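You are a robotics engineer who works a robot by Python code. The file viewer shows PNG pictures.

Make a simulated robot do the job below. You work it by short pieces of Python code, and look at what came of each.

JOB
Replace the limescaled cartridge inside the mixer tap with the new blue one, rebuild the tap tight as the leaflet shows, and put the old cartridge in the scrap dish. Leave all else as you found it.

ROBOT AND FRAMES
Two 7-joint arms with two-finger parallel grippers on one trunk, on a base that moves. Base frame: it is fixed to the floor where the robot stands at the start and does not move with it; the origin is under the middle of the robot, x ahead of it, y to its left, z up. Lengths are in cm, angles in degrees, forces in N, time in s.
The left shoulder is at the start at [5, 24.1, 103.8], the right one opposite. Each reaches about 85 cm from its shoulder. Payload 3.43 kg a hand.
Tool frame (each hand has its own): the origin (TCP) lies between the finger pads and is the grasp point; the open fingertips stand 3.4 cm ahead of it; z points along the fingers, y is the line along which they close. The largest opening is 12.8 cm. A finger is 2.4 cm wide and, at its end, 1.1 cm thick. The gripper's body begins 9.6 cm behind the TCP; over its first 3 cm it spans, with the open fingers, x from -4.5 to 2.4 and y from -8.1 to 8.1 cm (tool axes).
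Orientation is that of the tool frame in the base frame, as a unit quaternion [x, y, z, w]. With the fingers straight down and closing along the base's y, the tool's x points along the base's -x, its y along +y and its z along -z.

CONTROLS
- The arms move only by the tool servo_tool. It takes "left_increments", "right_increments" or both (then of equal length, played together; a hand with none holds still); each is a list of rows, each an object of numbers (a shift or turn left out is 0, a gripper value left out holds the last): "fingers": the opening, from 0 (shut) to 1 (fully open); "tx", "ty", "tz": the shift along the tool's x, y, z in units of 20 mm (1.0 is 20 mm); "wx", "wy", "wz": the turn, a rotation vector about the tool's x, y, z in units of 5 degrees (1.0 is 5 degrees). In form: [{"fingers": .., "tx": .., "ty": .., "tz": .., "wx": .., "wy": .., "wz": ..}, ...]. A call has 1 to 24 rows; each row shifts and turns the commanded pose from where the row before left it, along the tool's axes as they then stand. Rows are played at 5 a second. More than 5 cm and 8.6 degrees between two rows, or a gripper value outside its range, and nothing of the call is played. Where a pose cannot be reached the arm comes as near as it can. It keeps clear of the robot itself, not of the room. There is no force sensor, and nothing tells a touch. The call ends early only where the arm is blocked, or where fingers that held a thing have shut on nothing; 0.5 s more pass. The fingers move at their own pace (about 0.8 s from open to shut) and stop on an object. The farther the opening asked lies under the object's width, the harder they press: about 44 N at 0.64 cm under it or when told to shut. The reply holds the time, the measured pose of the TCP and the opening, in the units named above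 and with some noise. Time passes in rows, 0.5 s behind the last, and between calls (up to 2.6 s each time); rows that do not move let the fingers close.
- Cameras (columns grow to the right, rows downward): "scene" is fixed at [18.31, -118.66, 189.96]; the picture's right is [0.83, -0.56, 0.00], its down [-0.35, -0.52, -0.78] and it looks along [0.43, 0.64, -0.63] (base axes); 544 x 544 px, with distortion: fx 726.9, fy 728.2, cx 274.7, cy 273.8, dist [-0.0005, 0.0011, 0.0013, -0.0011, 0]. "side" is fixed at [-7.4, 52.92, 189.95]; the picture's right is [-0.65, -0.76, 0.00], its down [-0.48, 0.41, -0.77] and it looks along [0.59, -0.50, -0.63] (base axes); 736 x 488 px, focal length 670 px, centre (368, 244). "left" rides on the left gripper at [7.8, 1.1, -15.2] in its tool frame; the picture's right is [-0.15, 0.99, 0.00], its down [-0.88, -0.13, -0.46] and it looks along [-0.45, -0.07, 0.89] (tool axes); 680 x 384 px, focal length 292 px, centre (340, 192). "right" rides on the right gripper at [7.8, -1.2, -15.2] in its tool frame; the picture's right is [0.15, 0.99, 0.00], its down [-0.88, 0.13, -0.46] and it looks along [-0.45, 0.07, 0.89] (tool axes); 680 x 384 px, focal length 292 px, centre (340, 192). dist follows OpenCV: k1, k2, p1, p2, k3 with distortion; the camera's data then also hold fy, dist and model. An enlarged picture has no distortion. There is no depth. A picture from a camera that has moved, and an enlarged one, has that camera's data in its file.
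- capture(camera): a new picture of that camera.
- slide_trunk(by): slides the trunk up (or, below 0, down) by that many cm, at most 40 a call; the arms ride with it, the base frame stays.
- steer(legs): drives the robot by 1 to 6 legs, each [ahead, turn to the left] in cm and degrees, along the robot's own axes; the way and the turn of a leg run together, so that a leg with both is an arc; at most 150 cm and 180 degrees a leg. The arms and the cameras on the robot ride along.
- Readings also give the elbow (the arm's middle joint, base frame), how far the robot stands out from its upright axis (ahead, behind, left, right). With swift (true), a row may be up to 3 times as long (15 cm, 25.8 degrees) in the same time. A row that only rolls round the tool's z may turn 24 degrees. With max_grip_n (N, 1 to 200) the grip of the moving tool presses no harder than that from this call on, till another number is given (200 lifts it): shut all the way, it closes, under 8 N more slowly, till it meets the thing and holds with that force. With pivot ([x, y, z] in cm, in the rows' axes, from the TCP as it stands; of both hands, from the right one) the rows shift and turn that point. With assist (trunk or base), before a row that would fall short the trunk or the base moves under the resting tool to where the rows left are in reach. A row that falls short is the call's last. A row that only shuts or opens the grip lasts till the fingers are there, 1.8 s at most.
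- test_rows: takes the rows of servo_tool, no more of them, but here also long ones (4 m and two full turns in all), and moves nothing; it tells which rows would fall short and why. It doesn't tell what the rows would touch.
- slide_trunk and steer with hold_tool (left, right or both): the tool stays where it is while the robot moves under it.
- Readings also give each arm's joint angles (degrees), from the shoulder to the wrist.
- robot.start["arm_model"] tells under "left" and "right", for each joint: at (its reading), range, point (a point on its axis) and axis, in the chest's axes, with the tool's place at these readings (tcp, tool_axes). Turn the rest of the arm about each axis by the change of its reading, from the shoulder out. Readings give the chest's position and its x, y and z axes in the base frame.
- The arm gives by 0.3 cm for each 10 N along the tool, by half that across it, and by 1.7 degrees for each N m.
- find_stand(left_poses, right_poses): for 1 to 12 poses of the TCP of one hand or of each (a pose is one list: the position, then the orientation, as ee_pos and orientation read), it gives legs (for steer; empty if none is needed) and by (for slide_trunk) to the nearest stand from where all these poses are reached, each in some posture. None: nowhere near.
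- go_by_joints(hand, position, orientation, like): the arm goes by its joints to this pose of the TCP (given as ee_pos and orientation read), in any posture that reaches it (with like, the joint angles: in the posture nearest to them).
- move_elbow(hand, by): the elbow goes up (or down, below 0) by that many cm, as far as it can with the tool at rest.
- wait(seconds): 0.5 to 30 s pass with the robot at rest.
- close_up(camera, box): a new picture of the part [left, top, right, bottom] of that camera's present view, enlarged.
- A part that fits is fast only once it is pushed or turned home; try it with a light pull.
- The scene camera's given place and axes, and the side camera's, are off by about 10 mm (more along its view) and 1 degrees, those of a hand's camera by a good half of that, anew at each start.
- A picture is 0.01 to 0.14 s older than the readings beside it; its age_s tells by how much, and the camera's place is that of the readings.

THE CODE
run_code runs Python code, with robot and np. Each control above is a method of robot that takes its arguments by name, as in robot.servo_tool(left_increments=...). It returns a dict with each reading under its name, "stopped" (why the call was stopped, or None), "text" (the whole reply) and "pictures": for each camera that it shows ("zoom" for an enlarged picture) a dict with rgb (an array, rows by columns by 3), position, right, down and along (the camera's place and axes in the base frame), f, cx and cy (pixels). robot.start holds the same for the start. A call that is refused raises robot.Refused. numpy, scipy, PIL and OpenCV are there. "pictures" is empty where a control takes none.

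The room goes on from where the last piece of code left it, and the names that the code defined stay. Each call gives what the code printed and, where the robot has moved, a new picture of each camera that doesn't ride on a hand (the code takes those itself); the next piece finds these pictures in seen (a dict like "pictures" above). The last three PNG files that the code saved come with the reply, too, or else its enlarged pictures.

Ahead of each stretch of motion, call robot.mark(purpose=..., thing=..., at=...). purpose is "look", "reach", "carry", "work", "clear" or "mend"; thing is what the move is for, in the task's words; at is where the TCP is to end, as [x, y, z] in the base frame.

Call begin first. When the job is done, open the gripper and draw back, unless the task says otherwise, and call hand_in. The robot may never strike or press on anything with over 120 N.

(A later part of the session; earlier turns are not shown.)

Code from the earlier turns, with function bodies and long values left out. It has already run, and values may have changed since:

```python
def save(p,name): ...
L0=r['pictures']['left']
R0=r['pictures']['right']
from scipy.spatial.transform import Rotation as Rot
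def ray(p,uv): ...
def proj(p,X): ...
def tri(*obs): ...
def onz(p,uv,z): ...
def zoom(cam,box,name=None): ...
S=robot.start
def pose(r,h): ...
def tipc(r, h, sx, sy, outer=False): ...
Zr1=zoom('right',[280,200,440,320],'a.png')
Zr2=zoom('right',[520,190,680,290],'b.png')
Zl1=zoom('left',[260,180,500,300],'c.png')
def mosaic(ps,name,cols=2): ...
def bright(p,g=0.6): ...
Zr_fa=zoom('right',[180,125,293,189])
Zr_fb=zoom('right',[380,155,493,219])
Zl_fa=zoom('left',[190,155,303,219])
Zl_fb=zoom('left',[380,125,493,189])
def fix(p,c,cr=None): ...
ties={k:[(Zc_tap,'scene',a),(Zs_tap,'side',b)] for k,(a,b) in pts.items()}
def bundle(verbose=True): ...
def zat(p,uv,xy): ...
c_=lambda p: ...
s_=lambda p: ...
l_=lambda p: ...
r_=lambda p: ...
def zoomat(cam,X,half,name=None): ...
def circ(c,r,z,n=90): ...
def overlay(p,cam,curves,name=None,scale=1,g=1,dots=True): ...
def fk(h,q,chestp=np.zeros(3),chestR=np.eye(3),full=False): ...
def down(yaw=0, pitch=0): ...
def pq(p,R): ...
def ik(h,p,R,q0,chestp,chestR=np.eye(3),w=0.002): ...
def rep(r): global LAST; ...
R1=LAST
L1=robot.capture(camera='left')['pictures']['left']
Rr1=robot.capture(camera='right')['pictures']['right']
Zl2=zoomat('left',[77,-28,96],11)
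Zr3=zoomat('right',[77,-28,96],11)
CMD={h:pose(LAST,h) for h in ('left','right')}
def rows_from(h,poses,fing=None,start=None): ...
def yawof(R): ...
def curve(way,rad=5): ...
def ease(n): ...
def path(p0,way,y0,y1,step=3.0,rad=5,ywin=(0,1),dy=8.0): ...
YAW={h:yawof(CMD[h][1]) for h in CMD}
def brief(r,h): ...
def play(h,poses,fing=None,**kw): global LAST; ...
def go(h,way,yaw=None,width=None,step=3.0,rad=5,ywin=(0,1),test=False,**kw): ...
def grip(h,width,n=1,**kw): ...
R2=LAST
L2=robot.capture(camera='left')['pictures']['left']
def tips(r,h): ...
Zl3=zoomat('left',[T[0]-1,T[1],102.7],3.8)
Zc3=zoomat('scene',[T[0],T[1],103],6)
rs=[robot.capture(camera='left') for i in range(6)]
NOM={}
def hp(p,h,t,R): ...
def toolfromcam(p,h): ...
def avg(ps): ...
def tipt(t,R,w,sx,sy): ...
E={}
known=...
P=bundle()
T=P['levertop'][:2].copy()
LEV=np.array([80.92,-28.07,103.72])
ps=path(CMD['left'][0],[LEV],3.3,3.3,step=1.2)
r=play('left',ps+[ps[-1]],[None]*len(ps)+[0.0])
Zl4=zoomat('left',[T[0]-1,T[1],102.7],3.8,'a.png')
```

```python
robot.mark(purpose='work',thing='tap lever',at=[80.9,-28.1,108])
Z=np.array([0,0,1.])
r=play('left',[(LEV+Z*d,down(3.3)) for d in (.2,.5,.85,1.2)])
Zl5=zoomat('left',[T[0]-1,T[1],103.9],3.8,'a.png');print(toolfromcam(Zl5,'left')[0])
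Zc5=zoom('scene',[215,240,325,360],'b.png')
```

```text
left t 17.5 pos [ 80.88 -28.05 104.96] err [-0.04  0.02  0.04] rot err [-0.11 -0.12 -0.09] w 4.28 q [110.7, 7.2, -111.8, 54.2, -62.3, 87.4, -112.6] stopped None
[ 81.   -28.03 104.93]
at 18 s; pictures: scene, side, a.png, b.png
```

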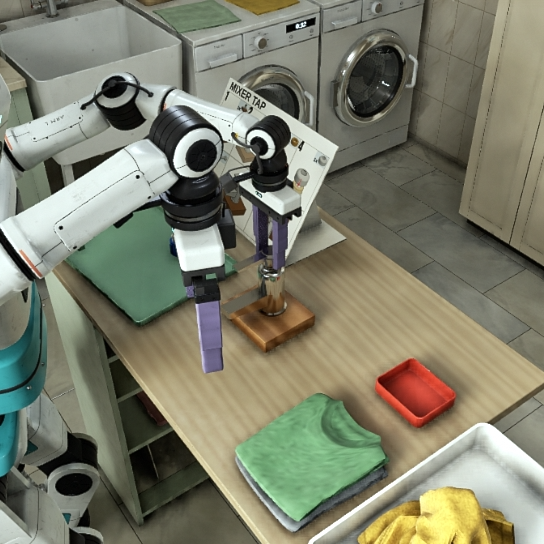

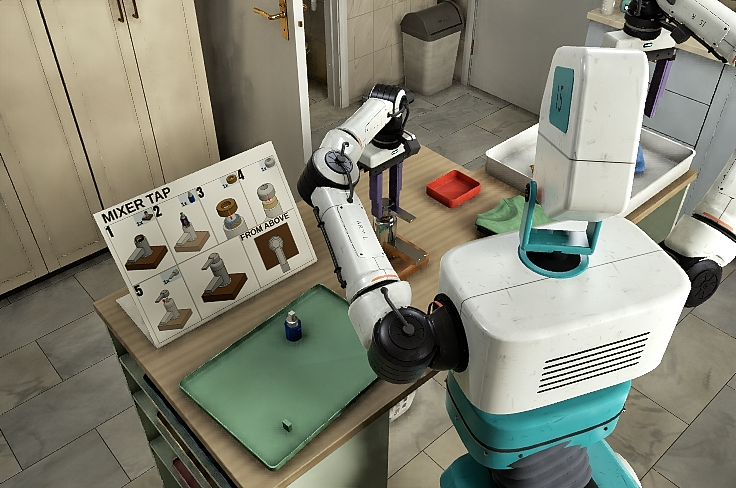

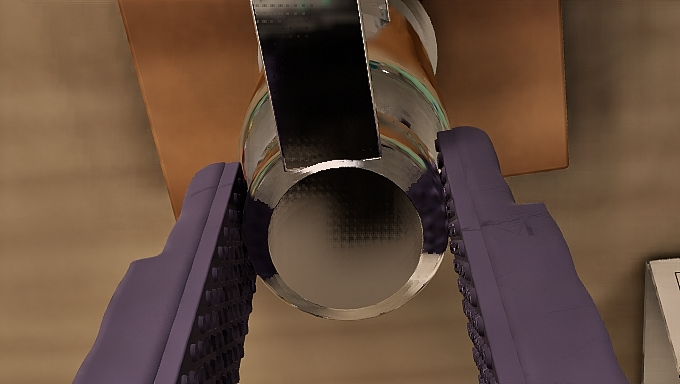

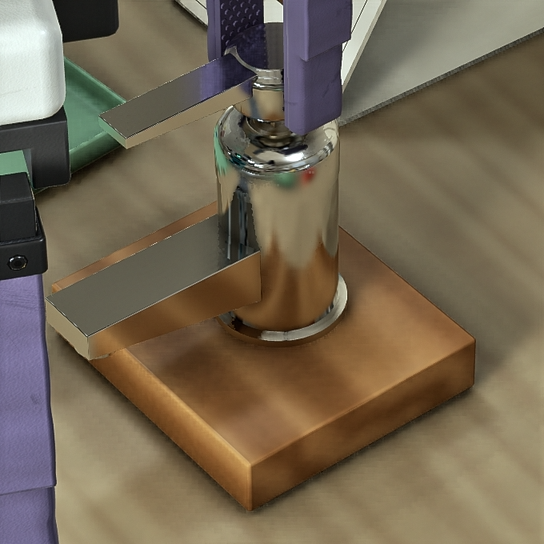

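```python
robot.mark(purpose='carry',thing='tap lever',at=[79.7,-5.1,110])
r=go('left',[LEV+Z*6.3,[79.7,-5.1,110]],step=2.8,rad=3.5);print(r['text']);R4=r
Hc1=zoomat('scene',[80.9,-28,99.5],4.5,'a.png')
robot.mark(purpose='reach',thing='tap cap',at=[80.9,-28,100.5])
r=robot.steer(legs=[[0,44]]);rep(r);R5=r
Hs1=zoomat('side',[80.9,-28,99.5],4.5,'b.png')
Rr2=robot.capture(camera='right')['pictures']['right'];save(Rr2,'c.png')
```

```text
left t 20.3 pos [ 79.66  -4.91 110.28] err [-0.04  0.19  0.28] rot err [-0.11 -0.23 -0.09] w 4.28 q [126.1, 47.2, -114.4, 90.8, -66.3, 93.0, -116.0] stopped None
clock: 20.3
left_ee_pos: [79.66, -4.91, 110.28]
left_orientation: [-0.028, 1.0, -0.001, 0.002]
left_width: 4.28
left_joint angles: [126.1, 47.2, -114.4, 90.8, -66.3, 93.0, -116.0]
left_elbow: [63.52, 20.04, 131.35]
right_ee_pos: [48.81, -59.87, 129.64]
right_orientation: [0.189, 0.982, 0.001, 0.0]
right_width: 12.81
right_joint angles: [-14.7, 141.1, 36.5, 78.3, -42.1, 107.9, -160.0]
right_elbow: [20.83, -57.66, 142.63]
left joints allow a turn about the tool's z of: [60.0, -300.0]
trunk travel left (down, up): [-35.9, 4.2]
robot x, y, heading: [24.69, -13.45, -22.1]
stands out: [52.9, 28.0, 52.8, 49.8]
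chest position: [24.65, -13.28, 118.81]
chest axes: [[0.9284, -0.3716, 0.0], [0.3716, 0.9284, -0.0002], [0.0001, 0.0002, 1.0]]
clock: 22.8
left_ee_pos: [58.86, 30.42, 110.19]
left_orientation: [-0.395, 0.919, 0.001, -0.001]
left_width: 4.28
left_joint angles: [126.0, 46.9, -114.3, 90.8, -66.3, 93.3, -115.7]
left_elbow: [29.7, 37.79, 131.37]
right_ee_pos: [74.2, -30.63, 129.45]
right_orientation: [-0.188, 0.982, 0.0, 0.0]
right_width: 12.81
right_joint angles: [-14.6, 141.0, 36.5, 78.4, -42.2, 107.9, -159.9]
right_elbow: [52.58, -48.5, 142.55]
trunk travel left (down, up): [-35.9, 4.2]
robot x, y, heading: [24.47, -12.94, 21.7]
stands out: [52.9, 28.0, 52.6, 49.9]
chest position: [24.65, -13.33, 118.81]
chest axes: [[0.9297, 0.3682, 0.0001], [-0.3682, 0.9297, 0.0004], [0.0001, -0.0004, 1.0]]
at 23 s; pictures: scene, side, a.png, b.png, c.png
```

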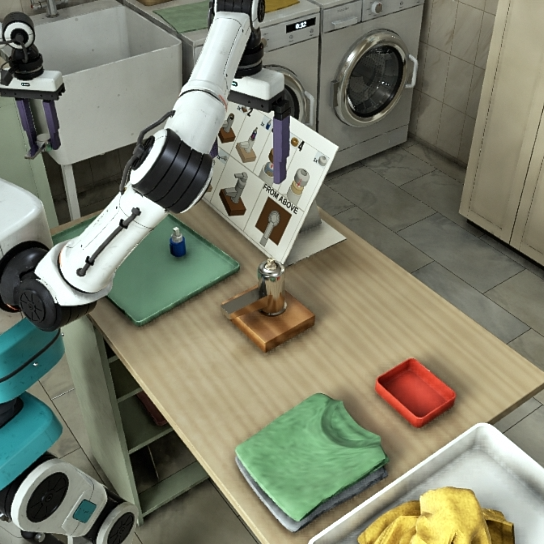

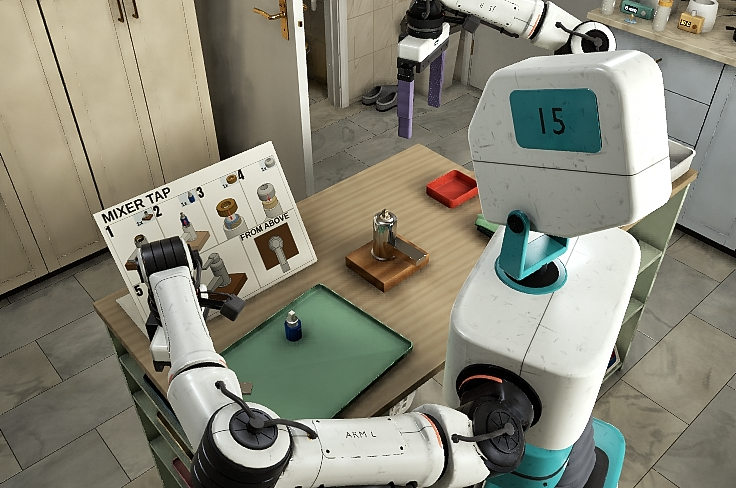

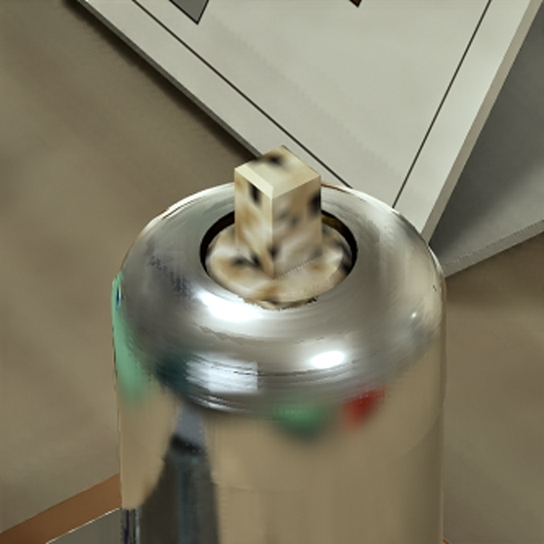

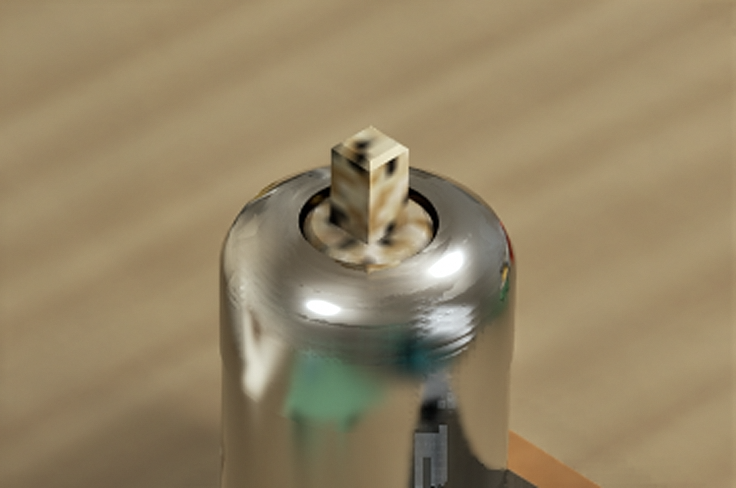

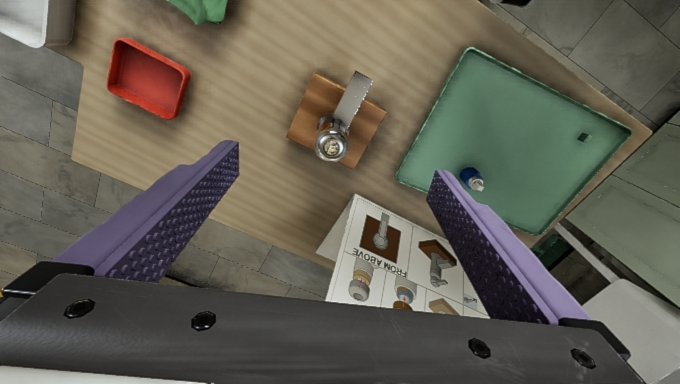

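```python
CMD['right']=avg([pose(R5,'right'),toolfromcam(Rr2,'right')]);YAW['right']=yawof(CMD['right'][1]);print(CMD['right'][0],YAW)
ties['os-+']=[(Hc1,'scene',(234,169)),(Hs1,'side',(370,172))];ties['os--']=[(Hc1,'scene',(272,197)),(Hs1,'side',(409,149))]
for n in('os-+','os--'): print(tri(*[(fix(p,c),uv) for p,c,uv in ties[n]]))
zs=101.75
print(onz(c_(Hc1),(321,175),zs),onz(s_(Hs1),(330,149),zs))
def sq(c,a,z,yaw): return np.array([np.r_[c[:2],z]+Rot.from_euler('z',yaw,degrees=True).apply([i*a/2,j*a/2,0]) for i in(1,-1) for j in(1,-1)])
cv=[sq(T,1.0,zs,3.3),circ(T,1.28,100.15,30),circ(T,2.72,98.9,50),circ(T,2.72,96.9,50)]
overlay(Hc1,'scene',cv,'a.png',1.5);overlay(Hs1,'side',cv,'b.png',1.5)
Zr4=zoomat('right',[78,-28,95],10);hp(Zr4,'right',*CMD['right']);overlay(Zr4,'right',cv+[np.array([P[n] for n in('board--','board-+','board++','board+-','sp+','sp-')])],'c.png',1.6)
go('right',[[T[0],T[1],112],[T[0],T[1],100.5]],-60,test=True)
go('right',[[75.7,2,108],[75.7,2,95]],7,test=True)
ch=np.array(R5['chest position']);chR=np.array(R5['chest axes']).T
for p,y in [([80.9,-28,108],-86.7),([80.9,-28,100],-86.7),([75.7,2,95],-83),([88.5,-59.5,95],-120),([70,-6,90],-90)]:
    print(p,y,*ik('right',np.array(p),down(y),[120,45,-112,90,-65,90,-30],ch,chR));print('   ',*ik('right',np.array(p),down(y),R5['right_joint angles'],ch,chR))
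```

```text
[ 74.17 -30.56 129.43] {'left': np.float64(3.3), 'right': np.float64(21.598783963443427)}
(array([ 80.49, -27.57, 101.61]), np.float64(0.008750387112613521))
(array([ 80.54, -28.56, 101.64]), np.float64(0.006071369939483962))
[ 81.44 -28.66 101.75] [ 81.36 -27.36 101.75]
13 every row is in reach
20 right hand would fall short: row 9, 10, 11, 12, 13, 14, 15 (row 9: joint 1, 2 at its end (1 is at the shoulder); short by 0.7 cm and 0.0 degrees; another posture of the arm reaches the last pose; with assist the robot looks for a place from which the rows are in reach)
[80.9, -28, 108] -86.7 [ 124.9    56.45 -114.84   92.75  -71.3    94.2   -38.86] 0.00017786282875483002 [ 61.98 -51.2  128.77]
    [-34.37 135.43  31.44  92.77 -53.75  78.04 -47.24] 0.00045197749402786636 [ 59.2  -48.19 136.66]
[80.9, -28, 100] -86.7 [ 117.66   58.47 -118.35   97.07  -76.53   84.19  -37.32] 0.00032384890716081755 [ 62.56 -51.69 126.18]
    [-42.15 133.73  29.59  97.09 -59.54  67.7  -44.14] 0.0006881929198995501 [ 61.19 -48.16 134.05]
[75.7, 2, 95] -83 [ 102.94   10.31 -111.66   71.17  -71.26   76.48  -19.22] 0.000385316007706474 [ 67.64 -26.25 124.99]
    [-66.   147.    59.   102.03 -74.7   49.69 -14.03] 8.310285408143772 [ 67.13 -39.06 128.81]
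[88.5, -59.5, 95] -120 [ 111.36   72.5  -124.05   52.62  -76.7    83.16  -60.96] 0.0006021237429811334 [ 58.7  -57.05 121.72]
    [-51.57 115.87  18.39  52.64 -54.29  73.38 -65.51] 0.0005060518933018466 [ 59.71 -55.09 126.07]
[70, -6, 90] -90 [ 102.02   25.15 -114.8    99.05  -81.74   69.2     1.6 ] 0.00041510625564702335 [ 68.8  -34.19 123.99]
    [-66.   147.    52.15 110.61 -78.88  51.09  -0.09] 4.179279687659077 [ 67.18 -39.16 128.6 ]
at 23 s; pictures: scene, side, a.png, b.png, c.png
```

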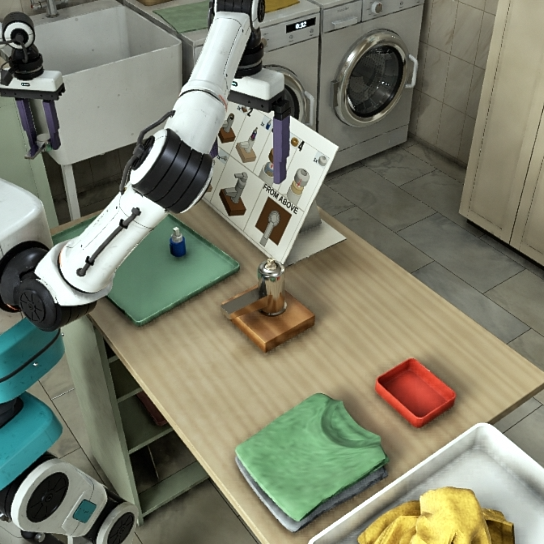

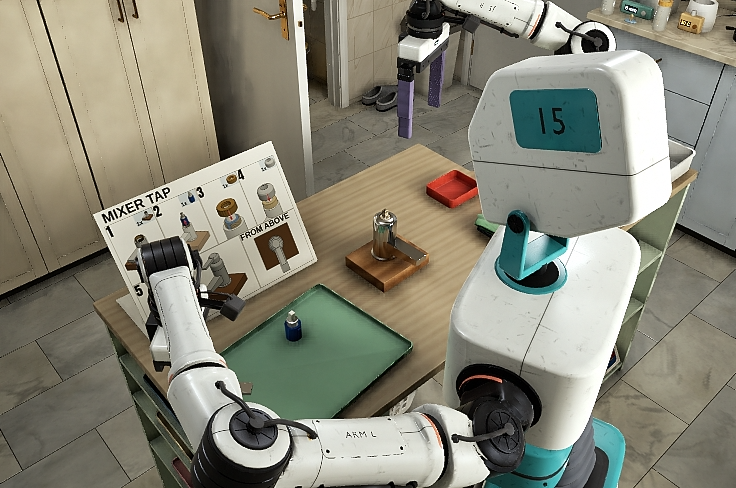

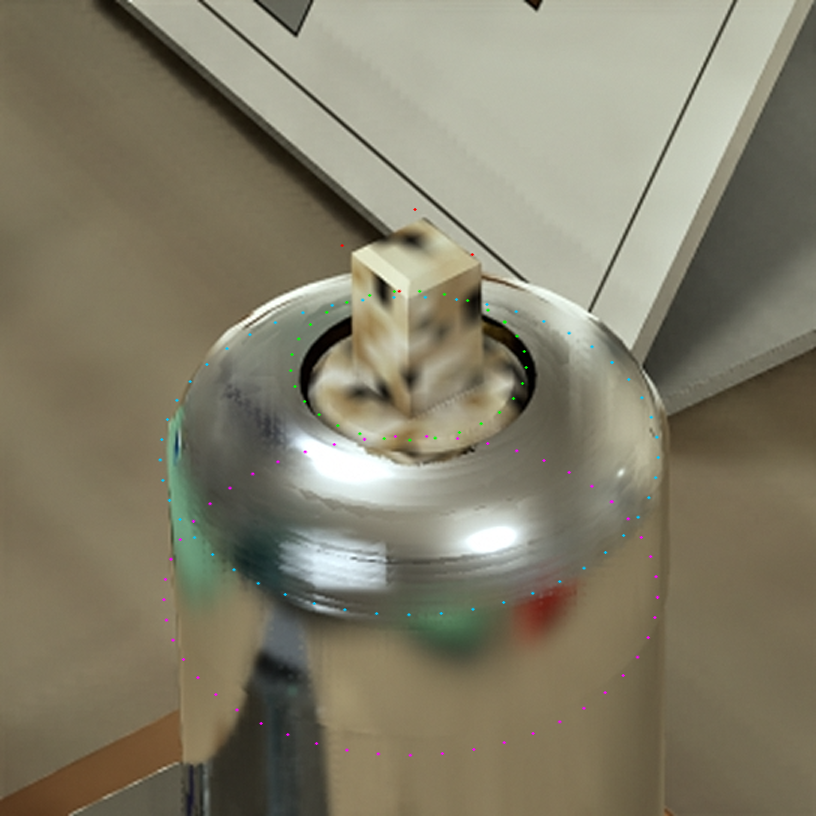

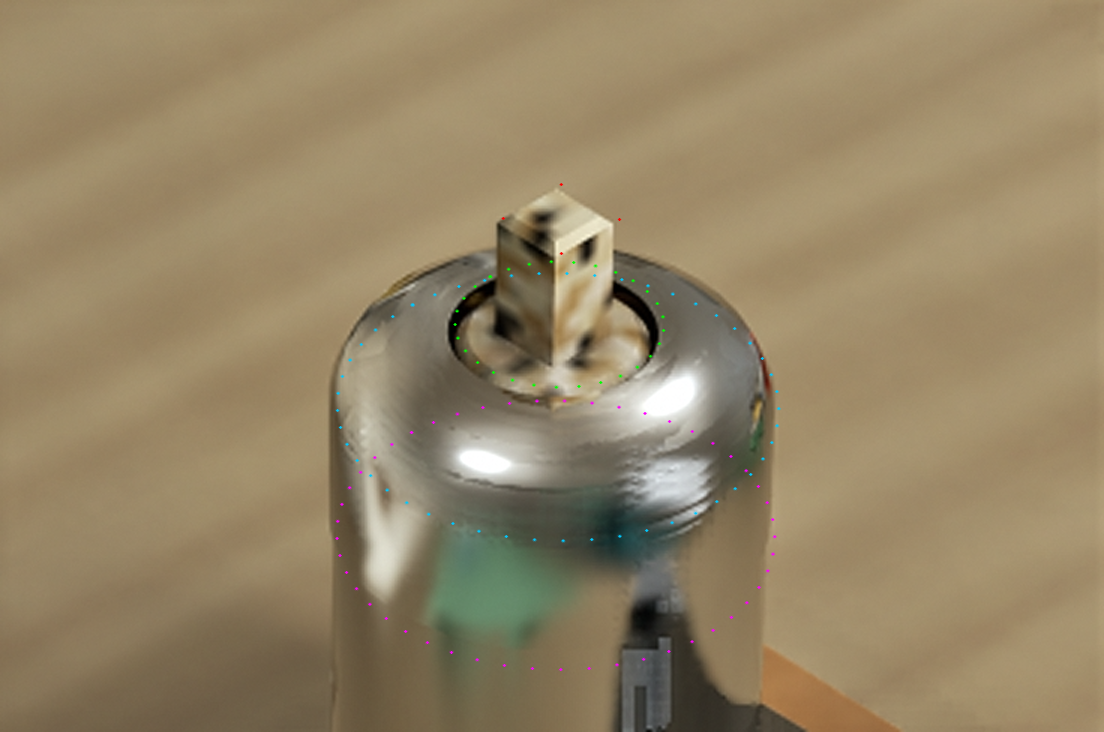

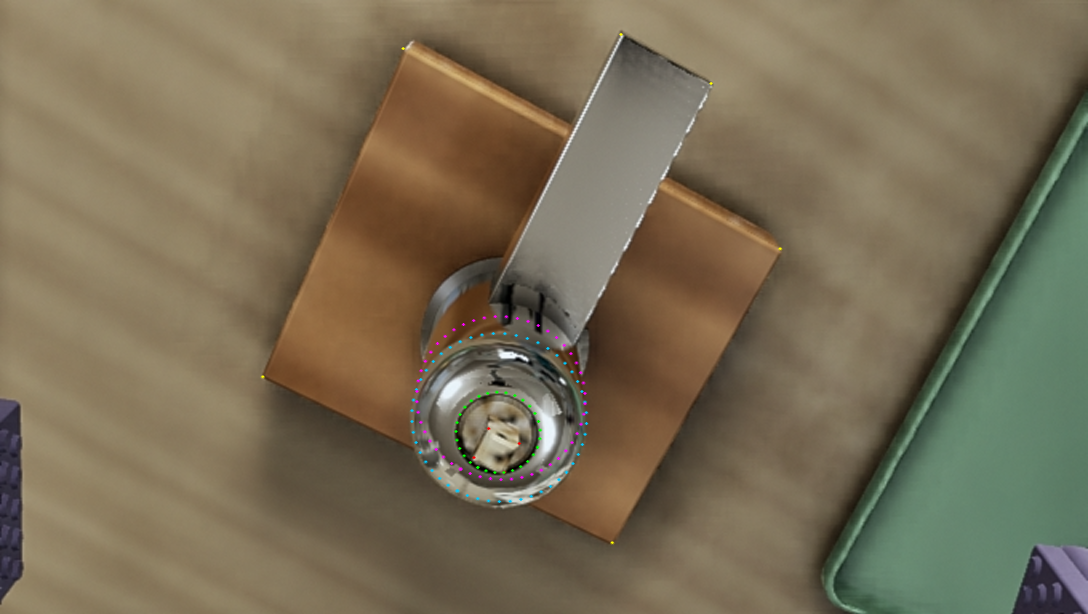

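```python
T=np.array([81.0,-28.04])
qt,e,el=ik('right',np.array([81,-28.04,112]),down(-86.7),[130,52,-112,90,-65,95,-38],ch,chR);print(qt,el)
q0=np.array(R5['right_joint angles'])
for t in np.linspace(0,1,7): X,Rt,J=fk('right',q0+(qt-q0)*t,ch,chR,True);print(X,Rt[:,2],J[3])
robot.mark(purpose='reach',thing='tap cap',at=[81,-28,100.5])
try:
    r=robot.go_by_joints(hand='right',position=[81,-28.04,112],orientation=[float(x) for x in down(-86.7).as_quat()],like=[float(x) for x in qt]);rep(r)
    CMD['right']=(np.array([81,-28.04,112.]),down(-86.7));YAW['right']=-86.7
except robot.Refused as e: print('refused',e)
```

```text
[ 129.44   54.1  -115.37   88.84  -68.09   98.16  -40.47] [ 61.64 -50.5  130.61]
[ 74.17 -30.64 129.47] [-0.  0. -1.] [ 52.29 -48.32 142.43]
[ 73.86 -45.39 127.82] [ 0.08  0.18 -0.98] [ 46.22 -57.28 137.62]
[ 73.49 -51.6  119.56] [ 0.06  0.39 -0.92] [ 44.61 -62.47 129.19]
[ 75.43 -47.88 111.17] [-0.04  0.53 -0.85] [ 48.12 -63.21 121.61]
[ 77.85 -38.71 107.37] [-0.17  0.51 -0.84] [ 54.63 -60.26 118.81]
[ 79.3  -30.57 108.02] [-0.18  0.31 -0.93] [ 60.34 -55.39 122.3 ]
[ 81.   -28.04 112.  ] [-0. -0. -1.] [ 61.64 -50.5  130.61]
clock: 27.8
left_ee_pos: [58.86, 30.56, 110.16]
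left_orientation: [-0.395, 0.919, 0.001, -0.001]
left_width: 4.28
left_joint angles: [125.9, 47.0, -114.1, 90.8, -66.4, 93.4, -115.7]
left_elbow: [30.06, 37.68, 131.23]
right_ee_pos: [81.13, -28.01, 112.01]
right_orientation: [0.687, 0.726, 0.001, 0.0]
right_width: 12.81
right_joint angles: [126.4, 55.0, -110.8, 88.9, -69.9, 99.9, -39.7]
right_elbow: [61.94, -50.49, 129.71]
trunk travel left (down, up): [-35.9, 4.2]
robot x, y, heading: [24.47, -12.93, 21.7]
stands out: [55.1, 28.0, 52.7, 55.2]
chest position: [24.65, -13.29, 118.8]
chest axes: [[0.9296, 0.3687, -0.0001], [-0.3687, 0.9296, 0.0], [0.0001, 0.0, 1.0]]
at 28 s; pictures: scene, side
```

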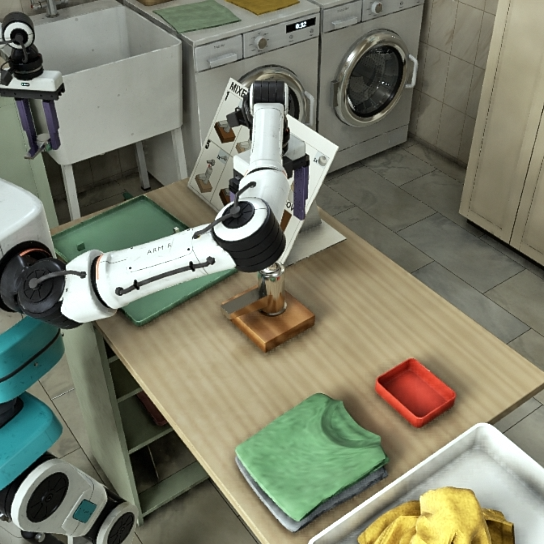

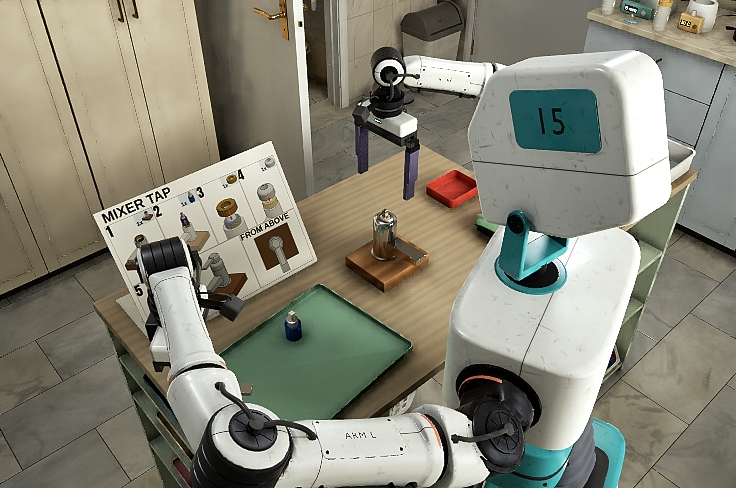

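```python
def hz(h,X,half,name=None,use=None):
    p=zoomat(h,X,half,name);p['raw']=toolfromcam(p,h);hp(p,h,*(use or CMD[h]));print('cam says tool at',p['raw'][0],'d',p['raw'][0]-CMD[h][0]);return p
R6=LAST
Zr5=hz('right',[81,-28,99],4.5)
cv=[sq(T,1.0,101.62,3.3),circ(T,1.28,99.95,30),circ(T,2.72,98.9,50),circ(T,2.72,96.9,50)]
overlay(Zr5,'right',cv,'a.png',1.6)
Zs6=zoomat('side',[81,-28,108],7);overlay(Zs6,'side',[np.array([tipt(*CMD['right'],12.8,a,b) for a in(1,-1) for b in(1,-1)])],'b.png',1.6);
```

```text
cam says tool at [ 80.96 -28.11 111.95] d [-0.04 -0.07 -0.05]
at 28 s; pictures: a.png, b.png
```

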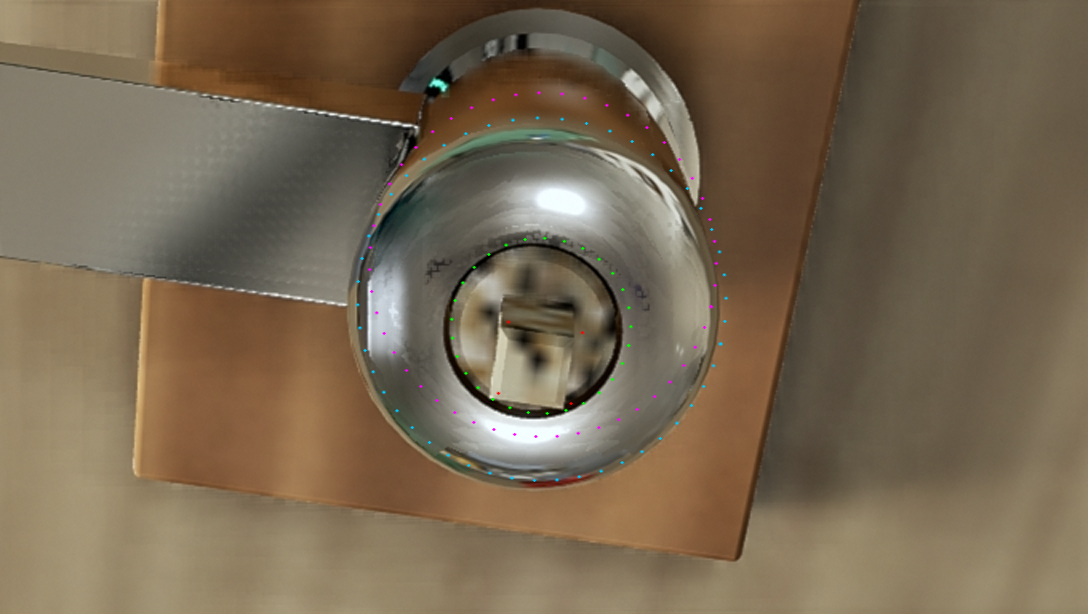

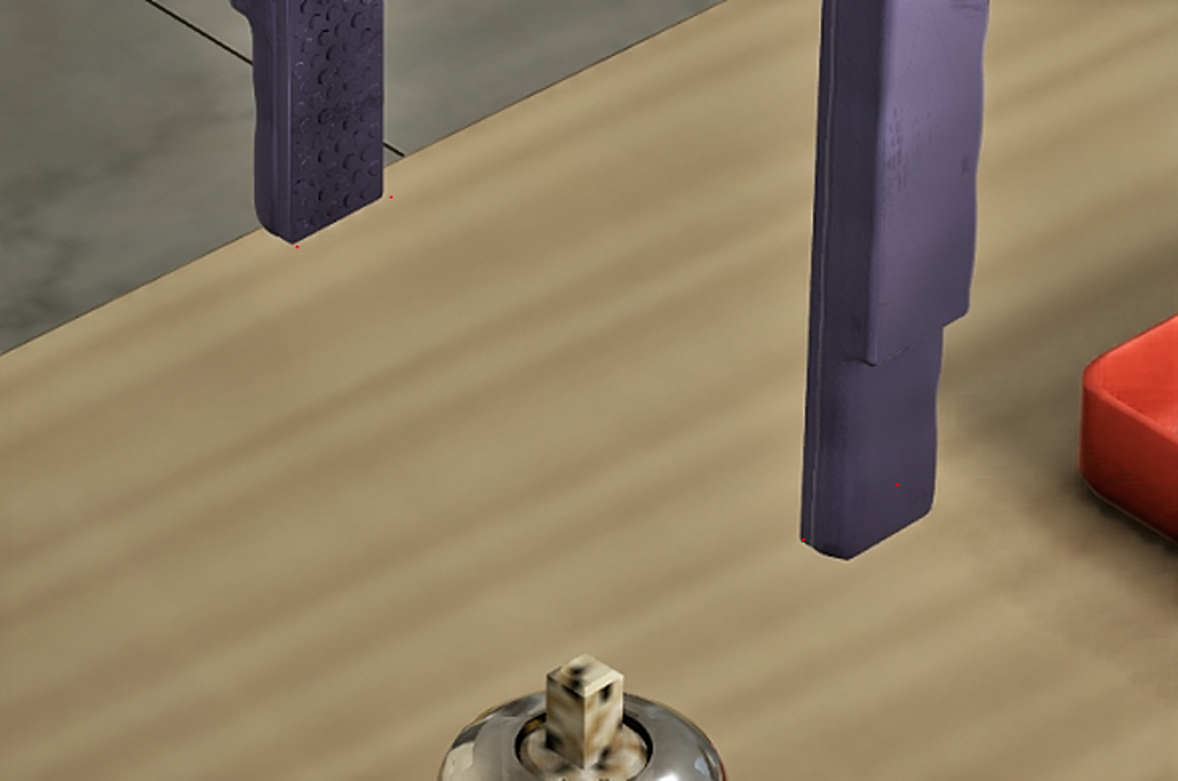

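```python
CAP=np.array([80.91,-28.08,100.6])
ps=path(CMD['right'][0],[CAP],-86.7,-86.7,step=2.0)
r=play('right',ps+[ps[-1]],[7.2/12.8]+[None]*(len(ps)-1)+[0.0]);R7=r
HB=[255,135,425,231]
def hb(h='right',name=None,box=None):
    p=zoom(h,box or HB,name);p['raw']=toolfromcam(p,h);hp(p,h,*CMD[h]);print('cam d',p['raw'][0]-CMD[h][0]);return p
Zr6=hb()
cv=[sq(CAP,1.0,101.62,3.3),circ(CAP,1.28,99.95,30),circ(CAP,2.72,98.9,50),np.array([tipt(*CMD['right'],r['right_width'],a,b) for a in(1,-1) for b in(1,-1)])]
overlay(Zr6,'right',cv,'a.png',1.6)
Zs7=zoomat('side',[81,-28,99],4.5);overlay(Zs7,'side',cv,'b.png',1.6);
```

```text
right t 31.0 pos [ 80.96 -27.95 100.58] err [ 0.05  0.13 -0.02] rot err [ 0.09 -0.24 -0.22] w 5.29 q [116.7, 59.2, -115.8, 97.2, -77.2, 85.8, -36.9] stopped None
cam d [-0.1   0.03 -0.1 ]
at 31 s; pictures: scene, side, a.png, b.png
```

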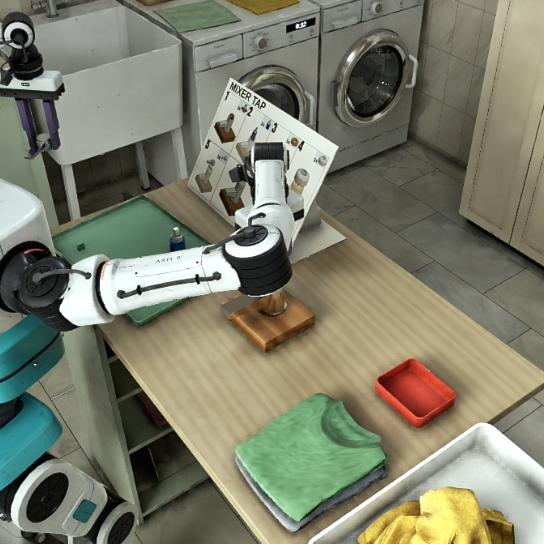

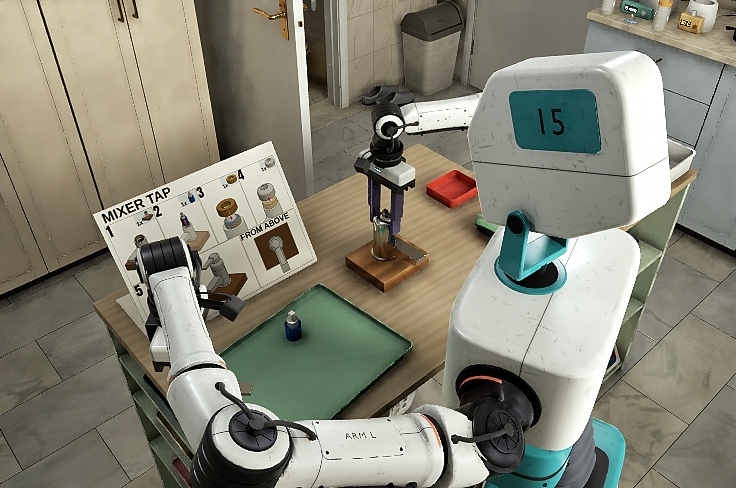

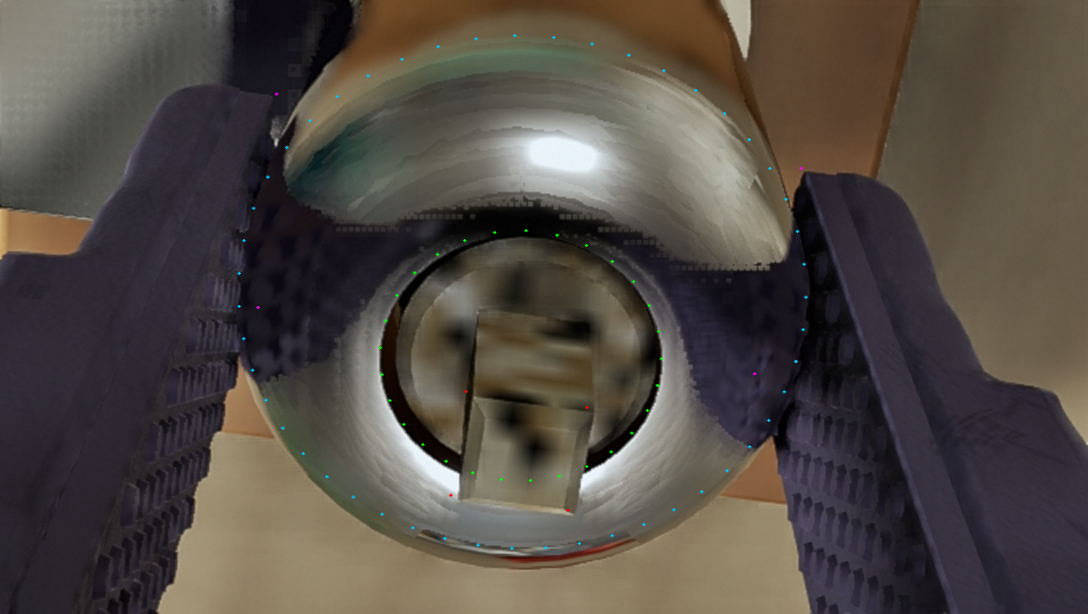

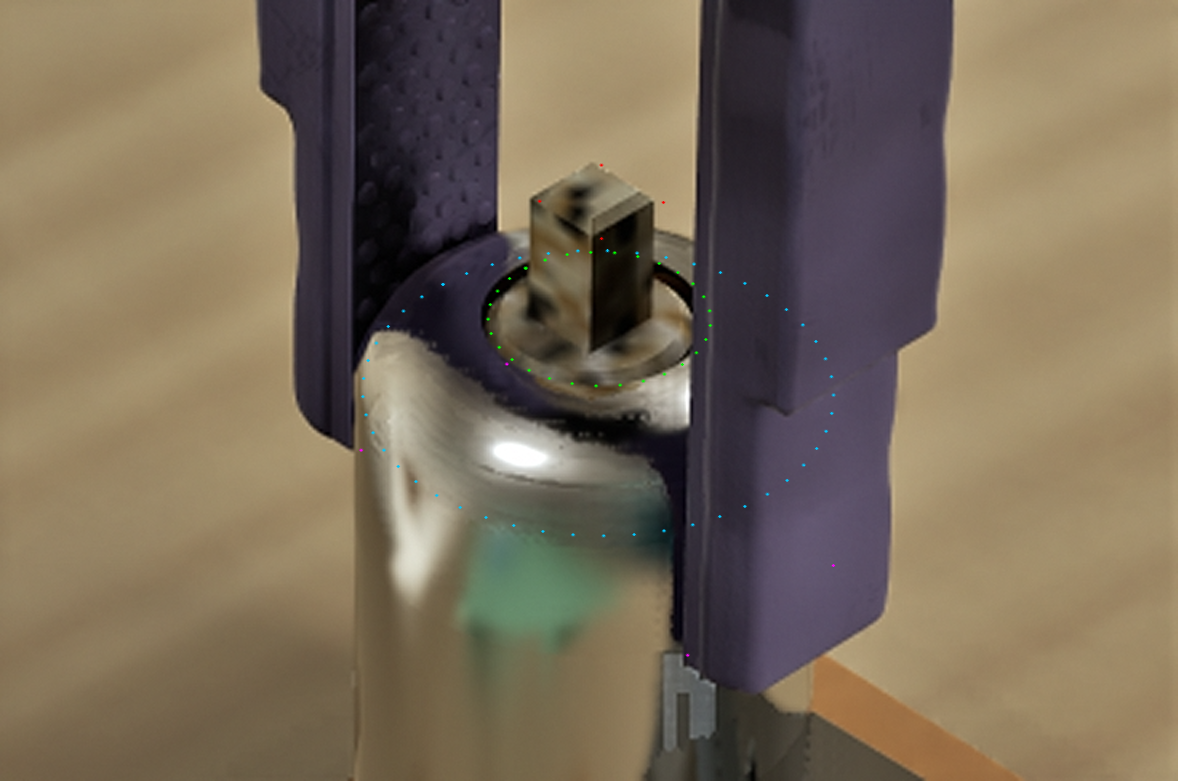

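```python
robot.mark(purpose='work',thing='tap cap',at=[80.9,-28.1,102.1])
r=play('right',[(CAP+Z*d,down(-86.7)) for d in (.2,.55,1.0,1.5)])
Zr7=hb(name='a.png')
Zs8=zoomat('side',[81,-28,98],4.5);overlay(Zs8,'side',[circ(T,2.7,98.4,50),circ(T,2.65,96.9,50)],'b.png',1.6)
zoom('side',[325,190,465,300],'c.png');
```

```text
right t 32.2 pos [ 80.97 -27.97 102.01] err [ 0.06  0.11 -0.09] rot err [ 0.08 -0.08 -0.22] w 5.29 q [117.9, 58.7, -114.8, 96.3, -76.1, 88.0, -37.2] stopped None
cam d [-0.12  0.22  0.01]
at 32 s; pictures: scene, side, a.png, b.png, c.png
```

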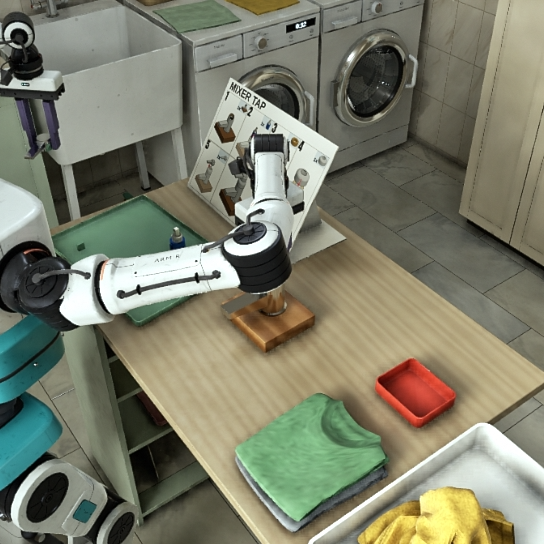

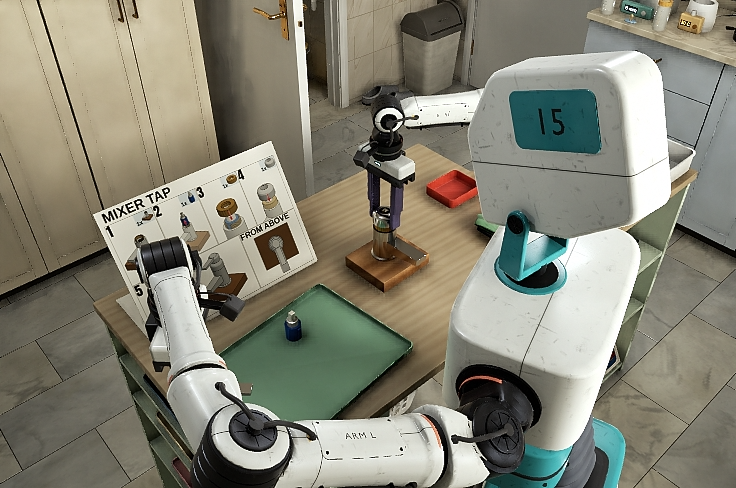

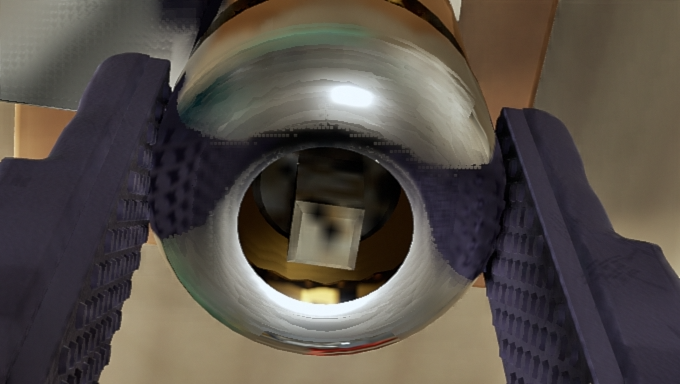

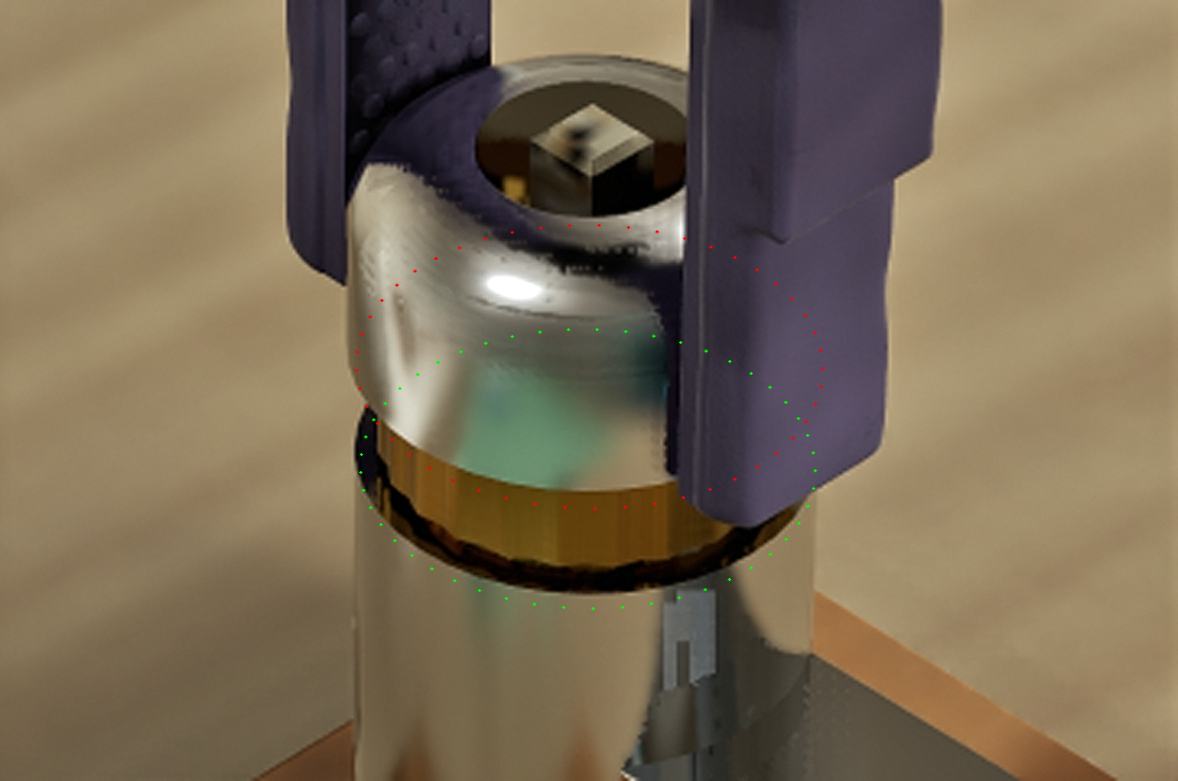

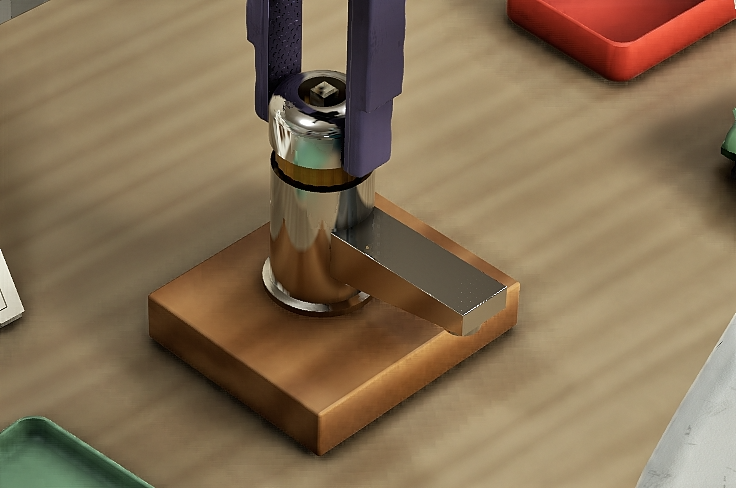

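```python
CAPT=np.array([65.5,-5.5,90.0]);CAPY=-176.7
robot.mark(purpose='carry',thing='tap cap',at=CAPT.tolist())
r=go('right',[[CAP[0],CAP[1],109.5],[CAPT[0],CAPT[1],102],CAPT],CAPY,step=2.8,rad=4,ywin=(.12,.85))
Zs9=zoomat('side',CAPT-Z*2,4.5);overlay(Zs9,'side',[circ(CAPT,2.7,86.5,50)],'a.png',1.6)
Zr8=hb(name='b.png')
Zs10=zoomat('side',[81,-28,98.5],4);overlay(Zs10,'side',[circ(T,2.45,97.3,50),circ(T,2.45,98.9,50)],'c.png',1.6);
```

```text
right t 36.3 pos [65.35 -5.52 90.03] err [-0.15 -0.02  0.03] rot err [ 0.   -0.11 -0.21] w 5.29 q [112.1, 18.9, -125.3, 106.9, -75.6, 58.5, 95.9] stopped None
cam d [-0.24 -0.    0.16]
at 36 s; pictures: scene, side, a.png, b.png, c.png
```

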